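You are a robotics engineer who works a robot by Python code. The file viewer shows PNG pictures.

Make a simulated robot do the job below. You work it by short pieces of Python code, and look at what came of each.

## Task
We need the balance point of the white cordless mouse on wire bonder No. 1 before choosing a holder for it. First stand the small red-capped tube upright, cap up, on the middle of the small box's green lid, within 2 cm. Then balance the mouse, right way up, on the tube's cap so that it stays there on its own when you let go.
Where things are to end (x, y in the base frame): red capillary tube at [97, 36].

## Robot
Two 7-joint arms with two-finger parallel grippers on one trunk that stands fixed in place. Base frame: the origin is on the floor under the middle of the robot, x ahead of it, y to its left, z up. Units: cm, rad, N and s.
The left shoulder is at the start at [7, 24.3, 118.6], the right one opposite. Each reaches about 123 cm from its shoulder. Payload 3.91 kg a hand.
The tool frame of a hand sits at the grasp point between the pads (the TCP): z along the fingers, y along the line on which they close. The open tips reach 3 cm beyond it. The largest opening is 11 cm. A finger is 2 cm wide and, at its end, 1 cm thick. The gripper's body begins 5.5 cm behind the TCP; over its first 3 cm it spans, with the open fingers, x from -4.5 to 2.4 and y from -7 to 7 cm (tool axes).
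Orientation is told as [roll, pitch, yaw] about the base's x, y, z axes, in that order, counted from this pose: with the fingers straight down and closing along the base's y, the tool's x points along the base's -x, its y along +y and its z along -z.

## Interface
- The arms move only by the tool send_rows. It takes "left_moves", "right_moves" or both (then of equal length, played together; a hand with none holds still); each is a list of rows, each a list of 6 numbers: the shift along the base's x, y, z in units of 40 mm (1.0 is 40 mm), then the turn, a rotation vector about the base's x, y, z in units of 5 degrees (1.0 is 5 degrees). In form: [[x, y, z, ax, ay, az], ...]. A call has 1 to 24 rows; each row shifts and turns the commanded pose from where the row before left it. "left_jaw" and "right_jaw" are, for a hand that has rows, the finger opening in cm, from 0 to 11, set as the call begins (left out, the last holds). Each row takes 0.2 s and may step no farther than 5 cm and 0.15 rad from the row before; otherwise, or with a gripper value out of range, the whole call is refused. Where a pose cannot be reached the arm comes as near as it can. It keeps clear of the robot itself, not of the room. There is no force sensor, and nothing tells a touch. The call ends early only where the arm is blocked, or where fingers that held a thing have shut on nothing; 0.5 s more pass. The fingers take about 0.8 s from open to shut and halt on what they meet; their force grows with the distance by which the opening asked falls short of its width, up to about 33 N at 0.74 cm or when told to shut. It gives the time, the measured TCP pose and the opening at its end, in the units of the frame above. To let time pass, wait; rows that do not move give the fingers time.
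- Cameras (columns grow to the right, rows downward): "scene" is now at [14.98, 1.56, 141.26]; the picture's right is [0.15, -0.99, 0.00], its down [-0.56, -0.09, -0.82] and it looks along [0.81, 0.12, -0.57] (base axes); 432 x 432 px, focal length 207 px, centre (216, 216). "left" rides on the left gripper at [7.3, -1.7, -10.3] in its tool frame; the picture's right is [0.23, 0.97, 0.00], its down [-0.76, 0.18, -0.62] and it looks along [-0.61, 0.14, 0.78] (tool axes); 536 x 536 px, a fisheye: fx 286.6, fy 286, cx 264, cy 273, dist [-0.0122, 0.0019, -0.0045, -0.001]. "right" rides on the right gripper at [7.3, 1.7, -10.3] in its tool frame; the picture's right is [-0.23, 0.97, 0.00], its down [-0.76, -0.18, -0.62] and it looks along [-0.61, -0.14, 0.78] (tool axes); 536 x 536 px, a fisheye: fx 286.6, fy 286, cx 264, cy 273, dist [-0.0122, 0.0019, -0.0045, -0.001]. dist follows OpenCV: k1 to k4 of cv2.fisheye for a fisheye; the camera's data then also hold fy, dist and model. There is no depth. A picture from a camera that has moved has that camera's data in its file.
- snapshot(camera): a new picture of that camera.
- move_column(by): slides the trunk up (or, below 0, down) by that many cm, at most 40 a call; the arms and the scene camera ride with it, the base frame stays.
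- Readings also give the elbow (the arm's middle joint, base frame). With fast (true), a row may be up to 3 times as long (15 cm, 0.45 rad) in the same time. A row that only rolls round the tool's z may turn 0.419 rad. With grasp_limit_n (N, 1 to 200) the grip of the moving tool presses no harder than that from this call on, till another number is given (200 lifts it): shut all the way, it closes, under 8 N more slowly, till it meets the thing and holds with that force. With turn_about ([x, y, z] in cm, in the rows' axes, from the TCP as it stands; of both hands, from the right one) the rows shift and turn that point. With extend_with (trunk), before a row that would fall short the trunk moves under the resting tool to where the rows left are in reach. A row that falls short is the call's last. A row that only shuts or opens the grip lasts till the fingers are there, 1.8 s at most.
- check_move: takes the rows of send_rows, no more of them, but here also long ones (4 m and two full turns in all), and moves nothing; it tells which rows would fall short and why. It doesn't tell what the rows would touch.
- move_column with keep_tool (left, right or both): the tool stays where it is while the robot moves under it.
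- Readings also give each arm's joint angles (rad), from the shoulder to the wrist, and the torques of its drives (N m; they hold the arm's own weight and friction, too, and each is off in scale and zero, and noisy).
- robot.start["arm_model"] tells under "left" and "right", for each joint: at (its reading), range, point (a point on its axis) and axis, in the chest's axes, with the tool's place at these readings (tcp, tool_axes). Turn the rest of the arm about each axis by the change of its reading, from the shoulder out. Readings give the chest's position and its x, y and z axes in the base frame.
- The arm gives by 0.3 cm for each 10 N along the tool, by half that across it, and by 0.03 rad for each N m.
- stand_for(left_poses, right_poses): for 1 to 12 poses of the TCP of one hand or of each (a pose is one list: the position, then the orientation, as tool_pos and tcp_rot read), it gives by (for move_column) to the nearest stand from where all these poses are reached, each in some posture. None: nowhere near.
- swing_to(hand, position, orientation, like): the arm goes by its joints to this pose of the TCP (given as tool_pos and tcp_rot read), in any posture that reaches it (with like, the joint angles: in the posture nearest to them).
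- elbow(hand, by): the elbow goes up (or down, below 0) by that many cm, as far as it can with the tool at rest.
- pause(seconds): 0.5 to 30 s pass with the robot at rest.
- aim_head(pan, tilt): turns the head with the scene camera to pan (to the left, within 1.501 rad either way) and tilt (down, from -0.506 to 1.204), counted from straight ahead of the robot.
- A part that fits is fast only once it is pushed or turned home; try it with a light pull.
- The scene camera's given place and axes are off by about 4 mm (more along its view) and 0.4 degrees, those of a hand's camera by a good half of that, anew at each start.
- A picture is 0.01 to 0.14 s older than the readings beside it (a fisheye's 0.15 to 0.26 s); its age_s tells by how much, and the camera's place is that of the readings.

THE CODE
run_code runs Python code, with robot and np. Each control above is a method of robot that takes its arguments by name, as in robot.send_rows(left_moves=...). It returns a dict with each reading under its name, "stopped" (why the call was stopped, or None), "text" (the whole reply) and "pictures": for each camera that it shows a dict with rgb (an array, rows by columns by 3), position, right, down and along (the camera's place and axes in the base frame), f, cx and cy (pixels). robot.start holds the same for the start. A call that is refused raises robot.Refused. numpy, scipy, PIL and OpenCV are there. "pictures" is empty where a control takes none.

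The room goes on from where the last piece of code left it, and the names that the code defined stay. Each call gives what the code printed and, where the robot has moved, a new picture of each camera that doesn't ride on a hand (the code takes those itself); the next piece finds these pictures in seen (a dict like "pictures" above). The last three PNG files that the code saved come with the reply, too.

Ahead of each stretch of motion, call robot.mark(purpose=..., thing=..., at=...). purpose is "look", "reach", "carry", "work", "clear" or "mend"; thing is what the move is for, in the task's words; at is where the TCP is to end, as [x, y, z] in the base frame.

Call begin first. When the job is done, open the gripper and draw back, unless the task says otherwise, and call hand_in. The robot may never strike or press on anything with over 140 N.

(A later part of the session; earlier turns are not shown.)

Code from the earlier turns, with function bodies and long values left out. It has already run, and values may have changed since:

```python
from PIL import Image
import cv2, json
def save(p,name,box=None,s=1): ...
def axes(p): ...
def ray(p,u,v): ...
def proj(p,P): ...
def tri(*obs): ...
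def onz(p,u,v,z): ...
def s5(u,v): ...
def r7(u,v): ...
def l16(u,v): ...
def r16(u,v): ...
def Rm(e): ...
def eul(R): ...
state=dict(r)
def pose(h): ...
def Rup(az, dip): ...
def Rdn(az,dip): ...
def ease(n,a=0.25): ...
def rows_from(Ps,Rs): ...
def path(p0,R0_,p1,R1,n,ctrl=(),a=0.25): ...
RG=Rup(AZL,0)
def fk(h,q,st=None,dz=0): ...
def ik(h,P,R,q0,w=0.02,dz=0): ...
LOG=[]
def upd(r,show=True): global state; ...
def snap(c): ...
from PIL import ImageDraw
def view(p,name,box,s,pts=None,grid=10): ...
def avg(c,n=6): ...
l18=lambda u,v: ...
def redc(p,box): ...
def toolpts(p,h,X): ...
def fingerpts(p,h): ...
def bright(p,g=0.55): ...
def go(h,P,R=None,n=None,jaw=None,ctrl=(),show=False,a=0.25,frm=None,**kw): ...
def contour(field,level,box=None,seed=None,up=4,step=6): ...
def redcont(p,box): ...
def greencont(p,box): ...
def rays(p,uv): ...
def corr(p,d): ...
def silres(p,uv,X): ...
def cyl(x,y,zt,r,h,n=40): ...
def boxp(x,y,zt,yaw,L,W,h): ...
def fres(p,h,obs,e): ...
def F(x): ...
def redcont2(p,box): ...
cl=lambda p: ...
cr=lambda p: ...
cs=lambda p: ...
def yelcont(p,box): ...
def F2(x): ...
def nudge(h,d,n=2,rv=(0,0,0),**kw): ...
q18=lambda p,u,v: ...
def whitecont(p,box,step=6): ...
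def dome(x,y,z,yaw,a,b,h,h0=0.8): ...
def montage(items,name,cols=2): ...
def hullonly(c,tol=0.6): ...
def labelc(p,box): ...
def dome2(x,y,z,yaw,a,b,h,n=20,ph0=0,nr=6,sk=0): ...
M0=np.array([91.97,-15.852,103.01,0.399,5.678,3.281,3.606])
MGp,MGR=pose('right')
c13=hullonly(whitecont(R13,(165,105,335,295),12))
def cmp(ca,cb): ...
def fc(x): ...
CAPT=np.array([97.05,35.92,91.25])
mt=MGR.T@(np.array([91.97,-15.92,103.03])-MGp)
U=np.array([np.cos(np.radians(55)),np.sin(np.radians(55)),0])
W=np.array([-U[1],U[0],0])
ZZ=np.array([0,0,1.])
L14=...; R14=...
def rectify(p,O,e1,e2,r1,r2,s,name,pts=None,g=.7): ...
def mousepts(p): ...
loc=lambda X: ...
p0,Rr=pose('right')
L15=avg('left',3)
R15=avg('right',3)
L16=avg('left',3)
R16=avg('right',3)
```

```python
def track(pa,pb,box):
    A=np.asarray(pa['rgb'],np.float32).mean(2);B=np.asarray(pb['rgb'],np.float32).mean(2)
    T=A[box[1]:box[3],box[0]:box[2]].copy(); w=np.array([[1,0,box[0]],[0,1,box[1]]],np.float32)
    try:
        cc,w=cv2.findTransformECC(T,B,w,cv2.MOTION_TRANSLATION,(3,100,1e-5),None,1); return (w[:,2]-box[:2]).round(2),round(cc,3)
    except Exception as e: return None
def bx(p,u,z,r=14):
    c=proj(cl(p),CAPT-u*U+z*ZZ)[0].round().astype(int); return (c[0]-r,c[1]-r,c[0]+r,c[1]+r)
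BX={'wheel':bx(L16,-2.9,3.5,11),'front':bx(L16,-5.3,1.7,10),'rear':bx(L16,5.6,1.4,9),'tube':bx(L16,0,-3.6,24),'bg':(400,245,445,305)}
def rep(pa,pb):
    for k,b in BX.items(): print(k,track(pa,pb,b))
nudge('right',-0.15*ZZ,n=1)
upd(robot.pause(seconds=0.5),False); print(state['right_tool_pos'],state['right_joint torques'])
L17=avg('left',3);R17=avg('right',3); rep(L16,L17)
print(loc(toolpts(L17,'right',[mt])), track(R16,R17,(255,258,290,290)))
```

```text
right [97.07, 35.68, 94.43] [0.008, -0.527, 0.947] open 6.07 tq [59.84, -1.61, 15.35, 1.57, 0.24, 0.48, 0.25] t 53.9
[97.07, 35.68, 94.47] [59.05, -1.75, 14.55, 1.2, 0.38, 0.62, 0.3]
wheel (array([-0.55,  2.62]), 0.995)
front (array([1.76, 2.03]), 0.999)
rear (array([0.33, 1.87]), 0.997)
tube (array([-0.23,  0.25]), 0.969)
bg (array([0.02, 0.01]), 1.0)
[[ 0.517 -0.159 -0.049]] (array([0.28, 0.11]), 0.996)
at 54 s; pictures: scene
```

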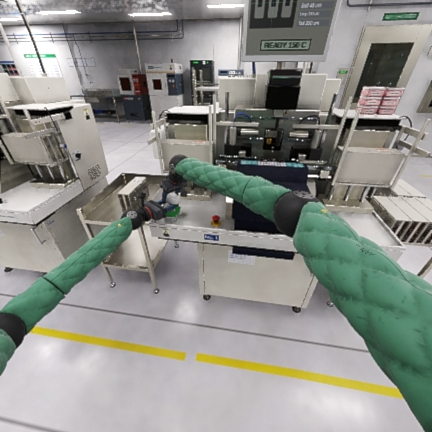

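```python
nudge('right',-0.15*ZZ+0.05*U,n=1)
upd(robot.pause(seconds=0.5),False); print(state['right_tool_pos'],state['right_joint torques'],state['left_joint torques'])
L18=avg('left',3);R18=avg('right',3); rep(L17,L18)
print(loc(toolpts(L18,'right',[mt])), track(R17,R18,(255,258,290,290)))
rectify(cl(L18),CAPT,-U,ZZ,(-8,8),(-5,7),65,'a.png',np.vstack([cyl(*CAPT,1.12,1.1)]))
```

```text
right [97.14, 35.64, 94.44] [0.008, -0.527, 0.947] open 6.07 tq [56.58, -3.06, 13.31, 1.36, 0.27, 0.46, 0.28] t 55.1
[97.12, 35.64, 94.44] [57.12, -1.88, 13.49, 1.55, 0.41, 0.27, 0.25] [38.19, 21.48, 15.58, 14.49, 0.33, 0.09, 0.44]
wheel (array([-0.33,  1.06]), 0.999)
front (array([-0.4 ,  0.91]), 0.999)
rear (array([-1.78, -0.17]), 0.997)
tube (array([-0.41,  0.15]), 0.978)
bg (array([-0.1 , -0.05]), 0.999)
[[ 0.513 -0.236 -0.079]] (array([ 0.04, -0.05]), 0.998)
at 56 s; pictures: scene, a.png
```

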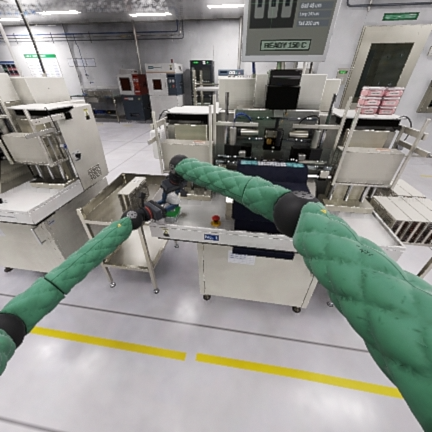

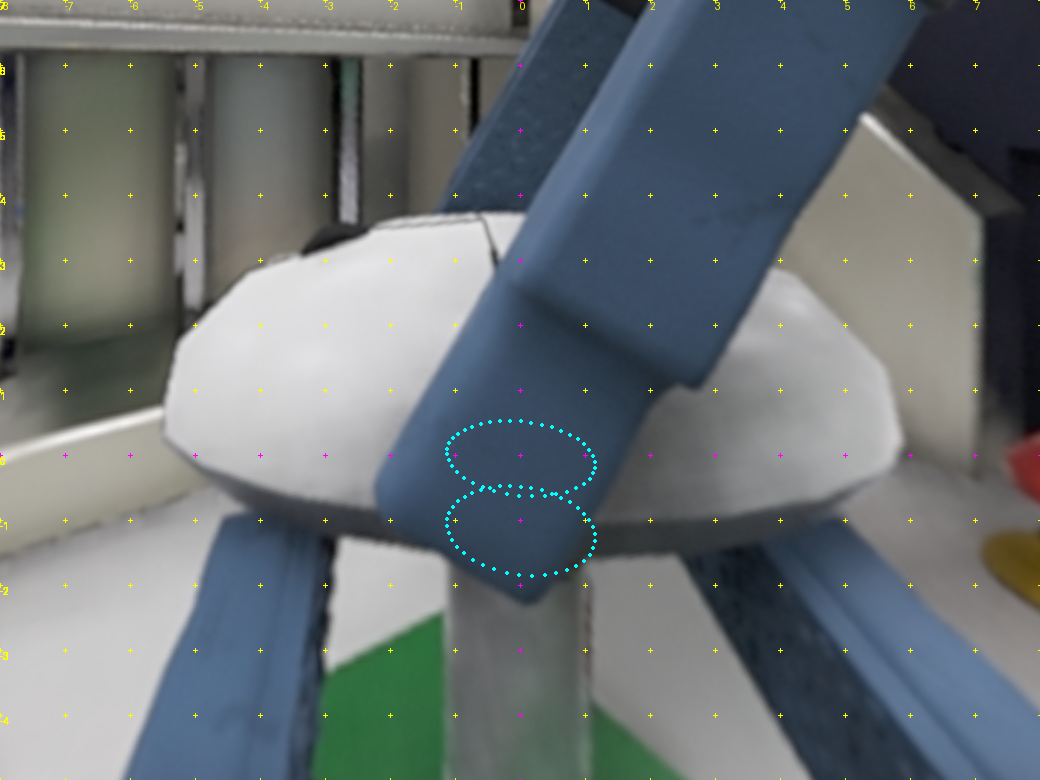

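```python
robot.mark(purpose='clear',thing='white cordless mouse',at=state['right_tool_pos'])
nudge('right',[0,0,0],n=1,right_jaw=6.9)
a=snap('left'); rep(L18,a)
upd(robot.pause(seconds=1.5),False); print(state['right_tool_pos'],state['right_joint torques'],state['left_joint torques'])
L19=avg('left',3);R19=avg('right',3); rep(L18,L19)
rectify(cl(L19),CAPT,-U,ZZ,(-8,8),(-5,7),65,'a.png',np.vstack([cyl(*CAPT,1.12,1.1)]))
view(bright(R19,.6),'b.png',(130,70,400,330),4,c13,grid=20)
```

```text
right [97.05, 35.57, 94.26] [0.008, -0.528, 0.946] open 6.89 tq [58.14, -2.47, 14.1, 1.83, 0.37, 0.45, 0.21] t 56.1
wheel (array([ 0.15, -0.08]), 0.999)
front (array([ 0.46, -0.04]), 0.999)
rear (array([0.61, 0.26]), 0.994)
tube (array([ 0.43, -0.14]), 0.976)
bg (array([0.08, 0.02]), 0.999)
[97.04, 35.57, 94.3] [58.38, -2.14, 14.32, 1.41, 0.4, 0.4, 0.3] [37.26, 21.31, 15.49, 14.4, 0.45, 0.22, 0.61]
wheel (array([0.07, 0.01]), 0.999)
front (array([0.09, 0.  ]), 1.0)
rear (array([0.63, 0.33]), 0.993)
tube (array([ 0.08, -0.15]), 0.849)
bg (array([0.04, 0.01]), 0.999)
at 58 s; pictures: scene, a.png, b.png
```

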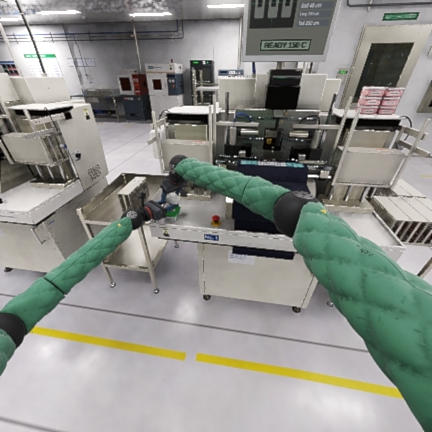

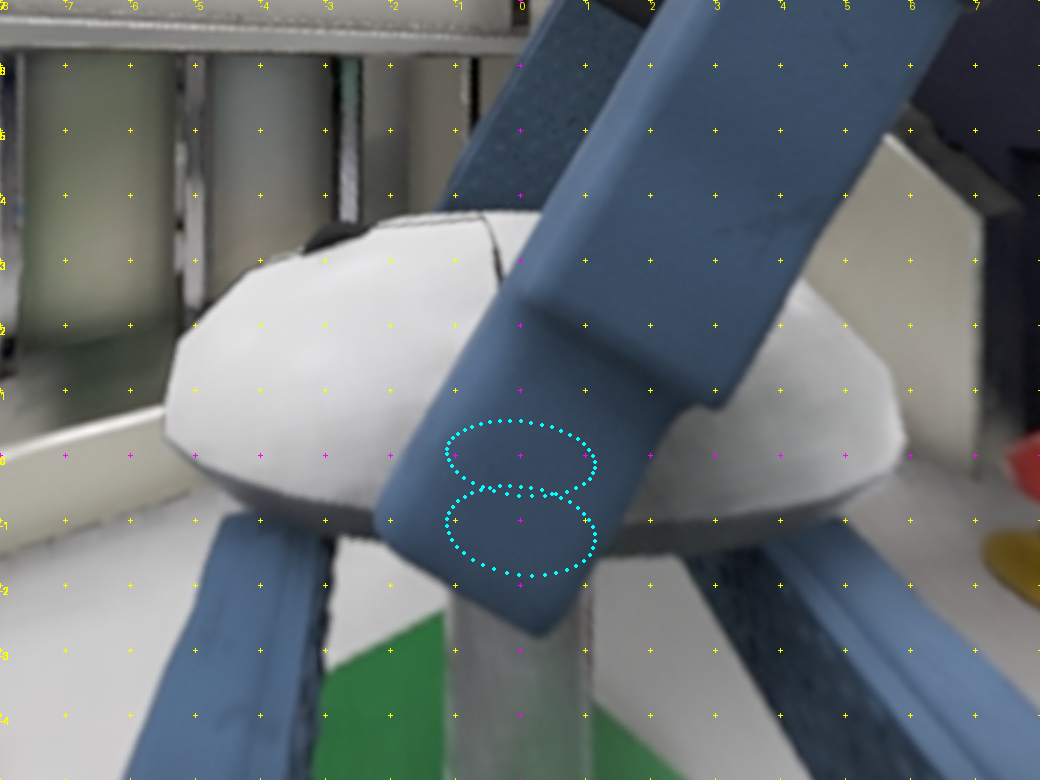

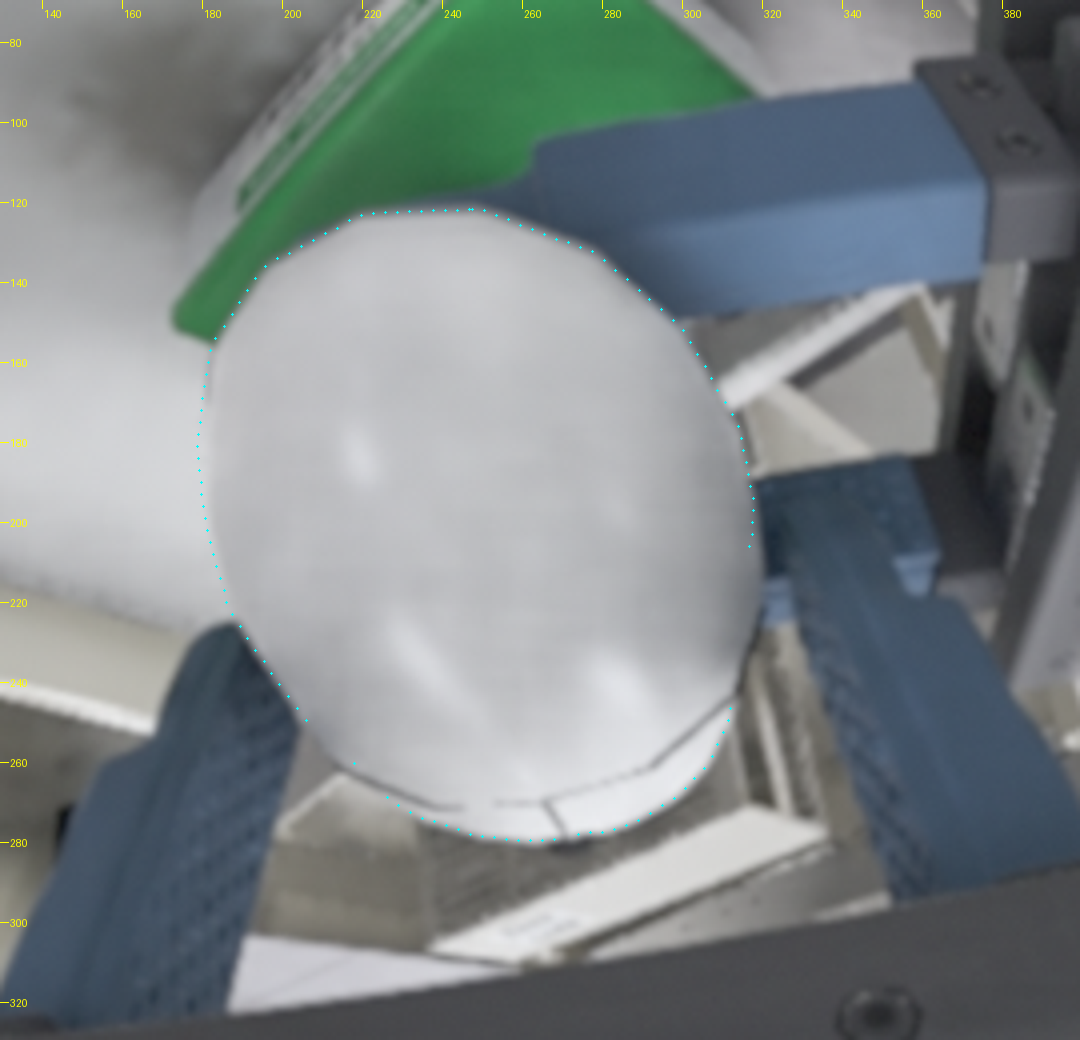

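```python
robot.mark(purpose='clear',thing='white cordless mouse',at=list(map(float,pose('left')[0]-14*RG[:,2]-0.4*ZZ)))
nudge('left',-0.4*ZZ,n=3)
upd(robot.pause(seconds=0.5),False)
L20=avg('left',3);R20=avg('right',3)
print(track(R19,R20,(255,258,290,276)),track(R19,R20,(165,135,185,155)))
rectify(cl(L20),CAPT,-U,ZZ,(-8,8),(-5,7),65,'a.png',np.vstack([cyl(*CAPT,1.12,1.1)]))
view(bright(R20,.6),'b.png',(130,70,400,330),4,c13,grid=20)
```

```text
left [95.94, 36.7, 89.65] [0.659, 1.566, -3.092] open 5.5 tq [37.17, 21.35, 15.44, 14.76, 0.28, 0.07, 0.44] t 58.5
(array([0.03, 0.01]), 0.997) (array([0.03, 0.04]), 1.0)
at 59 s; pictures: scene, a.png, b.png
```

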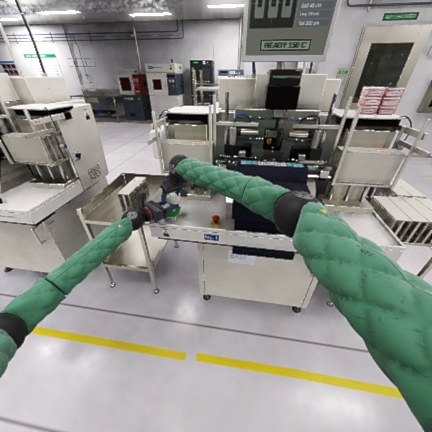

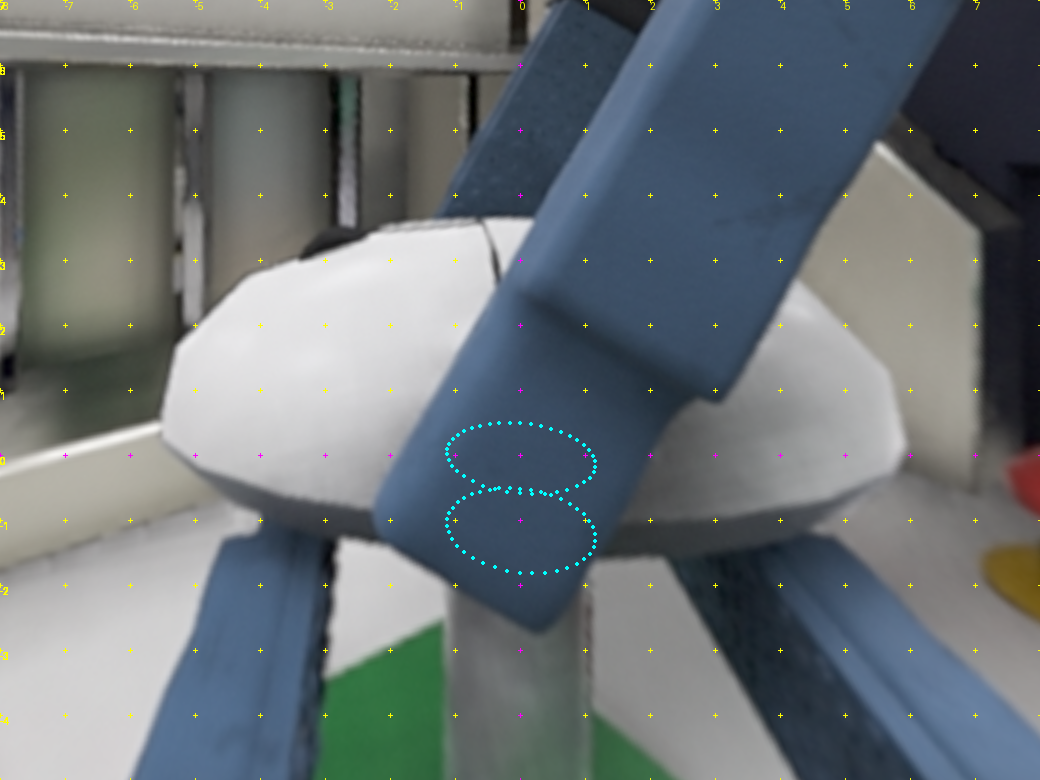

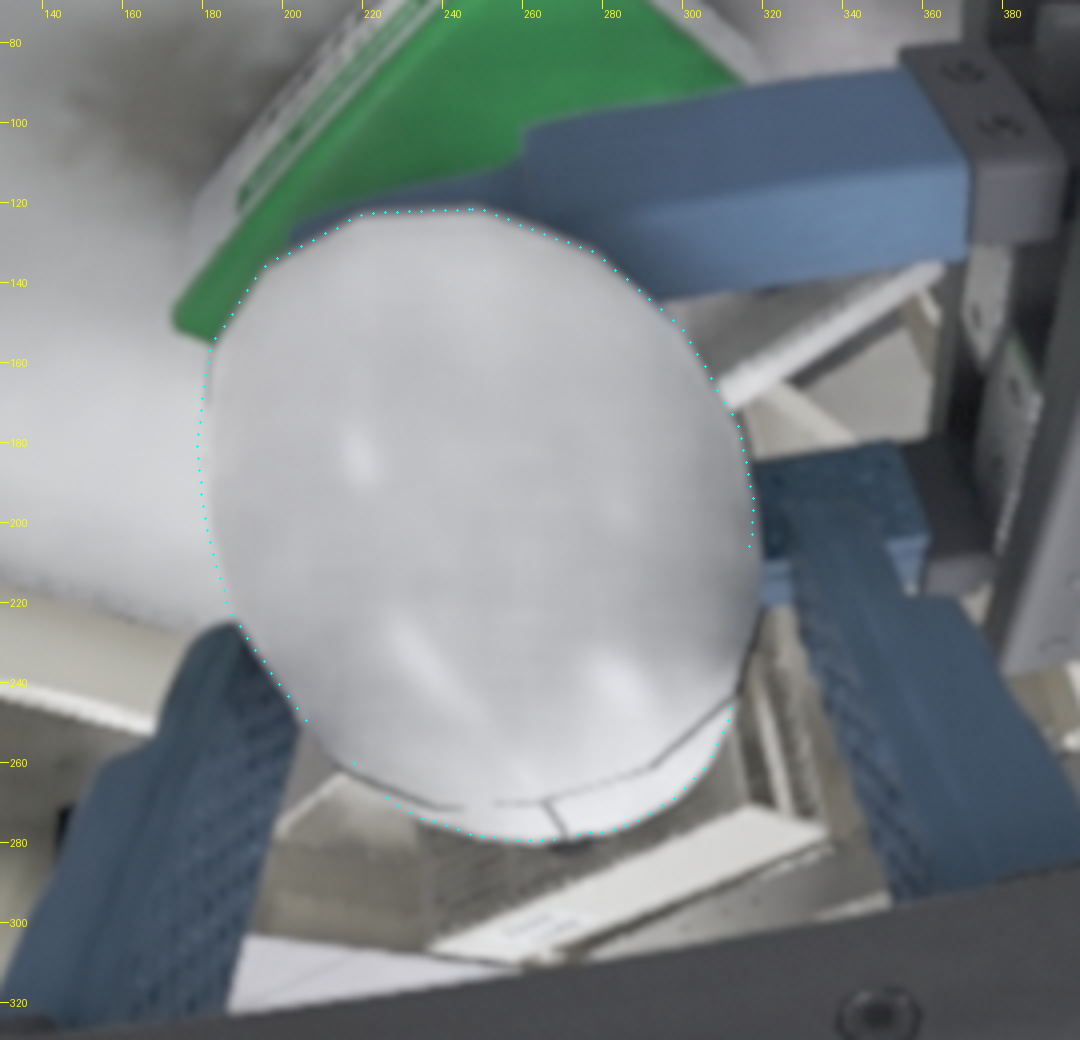

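```python
p0,Rr=pose('right'); pe=p0-15*Rr[:,2]
robot.mark(purpose='clear',thing='white cordless mouse',at=list(map(float,pe)))
r=go('right',pe,Rr,n=11,jaw=8.6,a=0.45)
L21=snap('left');L21=snap('left'); t=track(L20,L21,BX['wheel']); print(t)
rectify(cl(L21),CAPT,-U,ZZ,(-8,8),(-5,7),65,'a.png',np.vstack([cyl(*CAPT,1.12,1.1)]))
if t is not None and np.abs(t[0]).max()<4:
    p0,Rl=pose('left'); pe=p0-14*RG[:,2]
    rows=path(p0,Rl,pe,Rl,11,ctrl=[p0-7*RG[:,2]-0.3*ZZ],a=0.45)
    ck=robot.check_move(left_moves=rows)['text']; print(ck)
    if 'every row' in ck:
        robot.mark(purpose='clear',thing='white cordless mouse',at=list(map(float,pe)))
        upd(robot.send_rows(left_moves=rows))
        upd(robot.pause(seconds=0.5),False)
        L22=avg('left',3);R22=avg('right',3); save(L22,'l.png',None,1.8); save(R22,'r.png',None,1.8)
```

```text
right [ 92.63  29.72 107.39] err [-0.09  0.36  0.13] [-0.23 -0.02  0.03] open 8.59 q [1.585, 0.023, -1.457, 1.15, 1.436, -1.154, 0.192] tq [57.87, 0.36, 18.0, -0.27, 0.33, 0.43, 0.2] t 61.7
(array([-0.34, -1.84]), 0.998)
every row is in reach
clock: 64.2
left_tool_pos: [84.63, 44.59, 89.69]
left_tcp_rot: [-0.049, 1.572, 2.484]
left_opening: 5.5
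left_joint angles: [0.267, 0.904, -0.278, 1.712, -0.984, 0.349, -1.204]
left_joint torques: [26.79, 30.44, 14.71, 14.06, 0.46, 0.25, 0.34]
left_elbow: [19.52, 66.0, 86.59]
right_tool_pos: [92.65, 29.75, 107.41]
right_tcp_rot: [0.005, -0.525, 0.948]
right_opening: 8.59
right_joint angles: [1.583, 0.023, -1.456, 1.147, 1.436, -1.154, 0.188]
right_joint torques: [57.45, 1.31, 17.66, -0.54, 0.22, 0.52, 0.23]
right_elbow: [61.1, -21.78, 119.53]
left joints allow a turn about the tool's z of: [1.92, -5.934]
trunk travel left (down, up): [-63.1, 30.9]
chest position: [1.19, 0.59, 118.28]
chest axes: [[1.0, -0.0001, -0.0096], [0.0, 1.0, -0.0049], [0.0096, 0.0048, 0.9999]]
head pan, tilt: [0.15, 0.597]
at 65 s; pictures: scene, a.png, l.png, r.png
```

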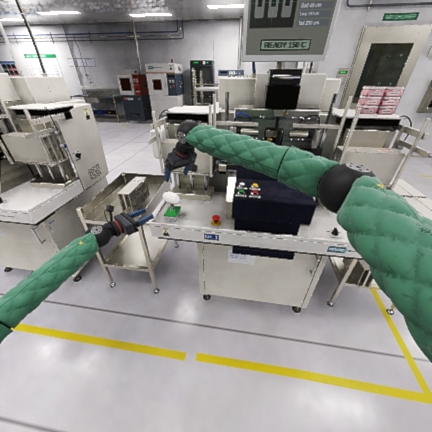

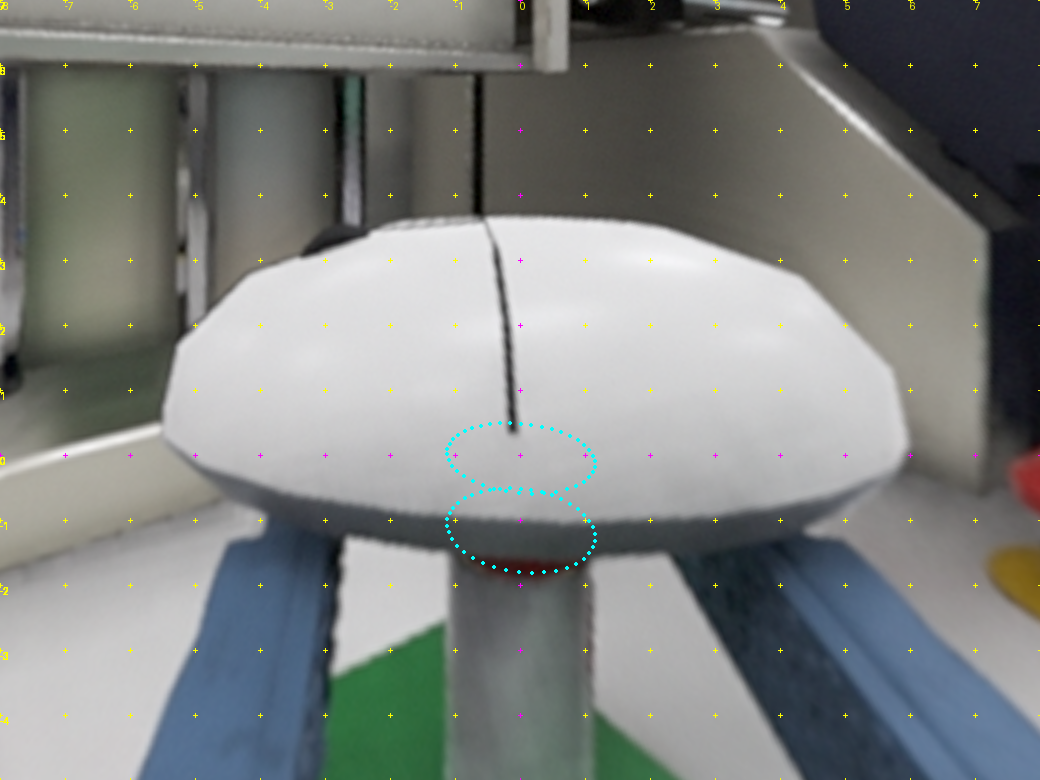

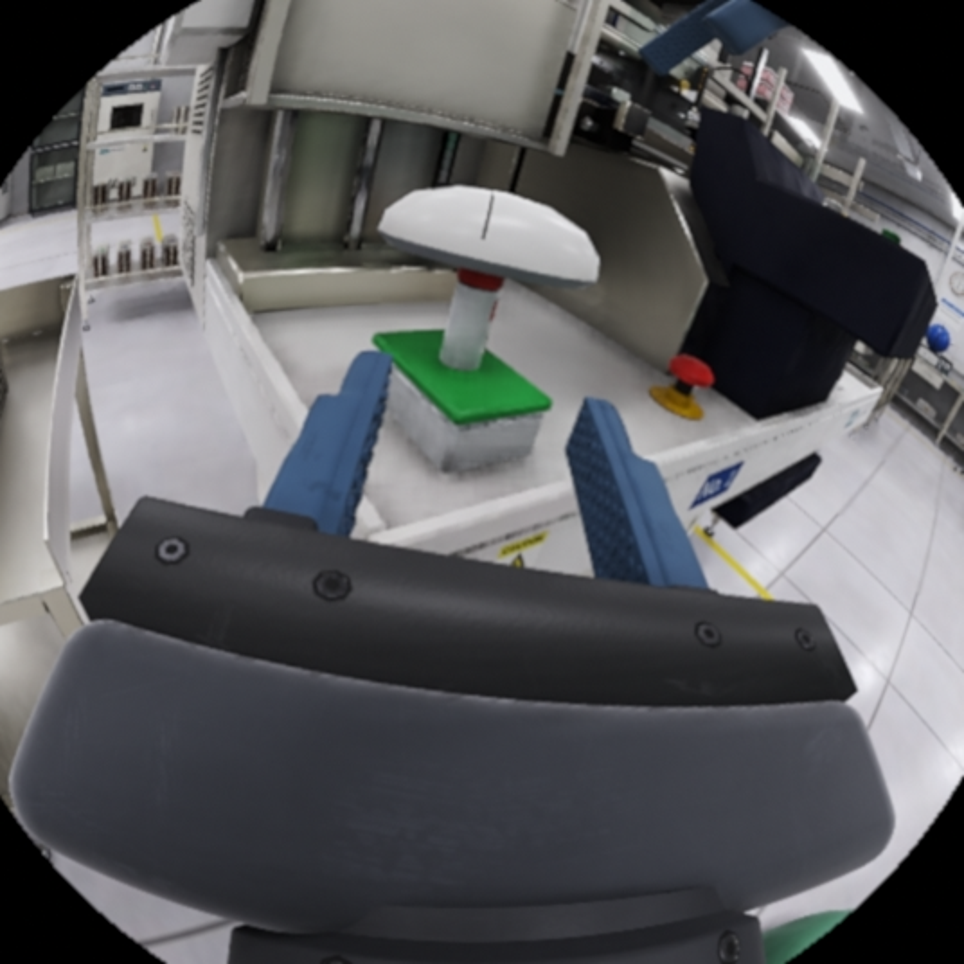

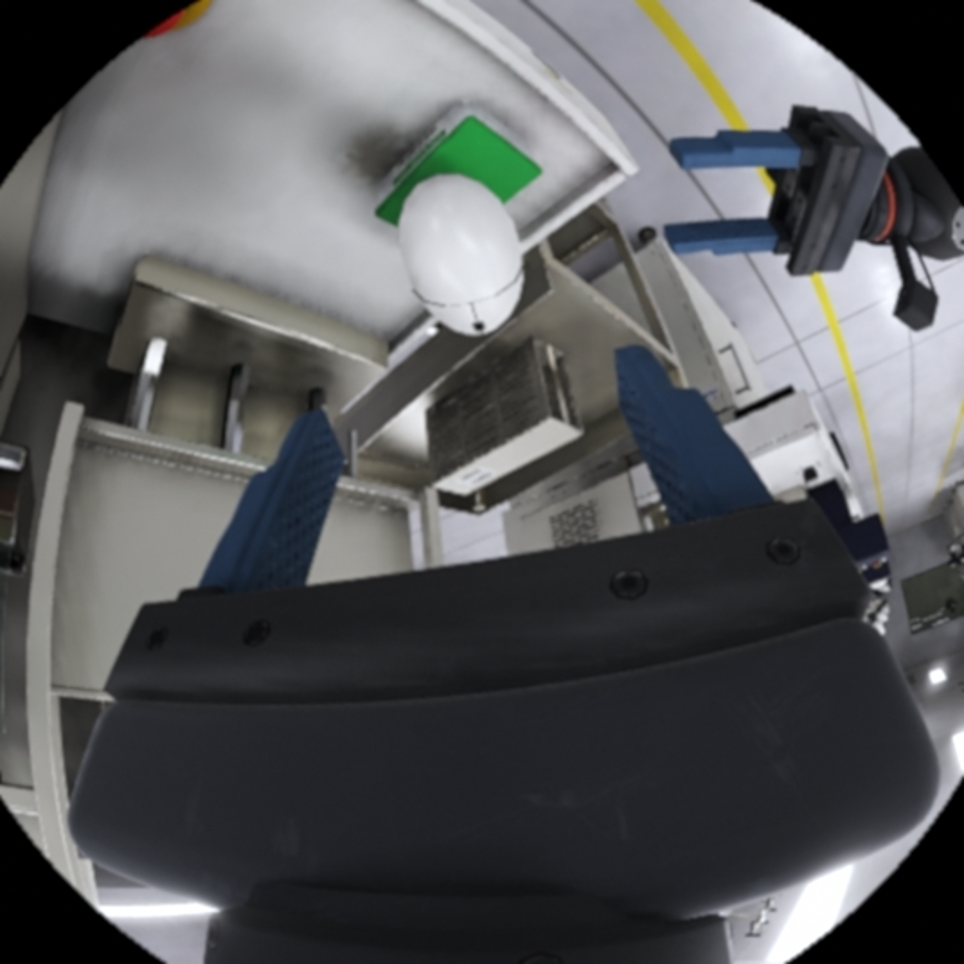

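```python
upd(robot.pause(seconds=10),False)
L23=avg('left',3);R23=avg('right',3)
print([track(L22,L23,b) for b in [(203,105,235,145),(312,125,340,163),(260,98,285,140),(355,190,405,238)]],track(R22,R23,(235,155,285,192)))
rectify(cl(L23),CAPT,-U,ZZ,(-8,8),(-10,5),60,'a.png')
rectify(cl(L23),np.array([97,36,85.6]),np.array([0,-1.,0]),np.array([1.,0,0]),(-6,6),(-6,6),60,'b.png',cyl(97,36,85.6,1.05,0))
```

```text
[(array([-0.11,  0.13]), 1.0), (array([-0.04,  0.12]), 1.0), (array([-0.06,  0.09]), 1.0), (array([-0.02,  0.05]), 1.0)] (array([ 0.  , -0.06]), 0.999)
at 75 s; pictures: scene, a.png, b.png
```

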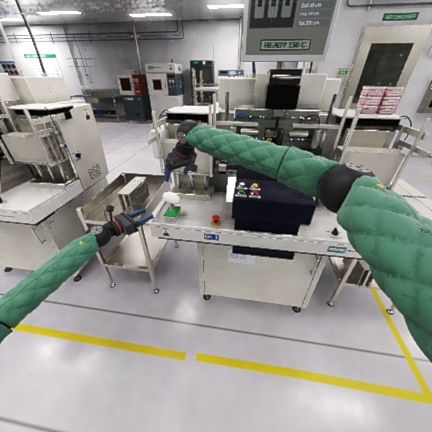

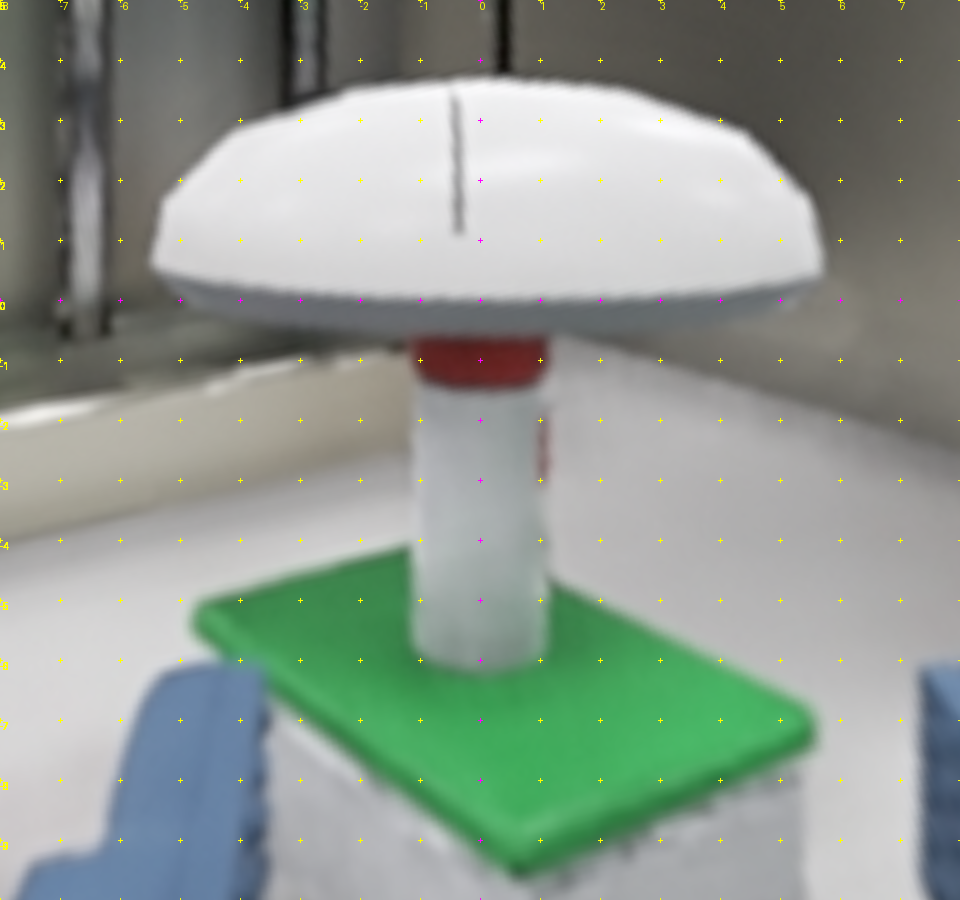

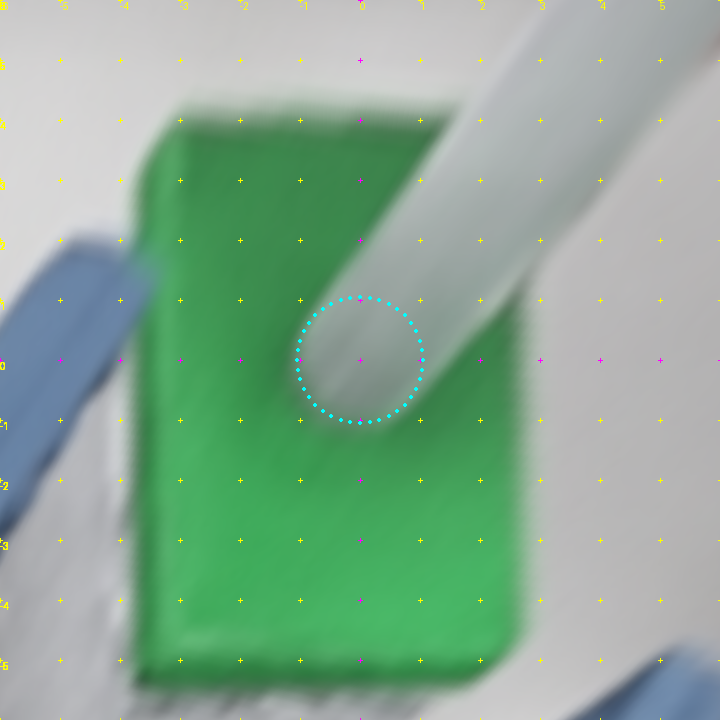

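Request:
hand_in()

```text
Handed in.
```

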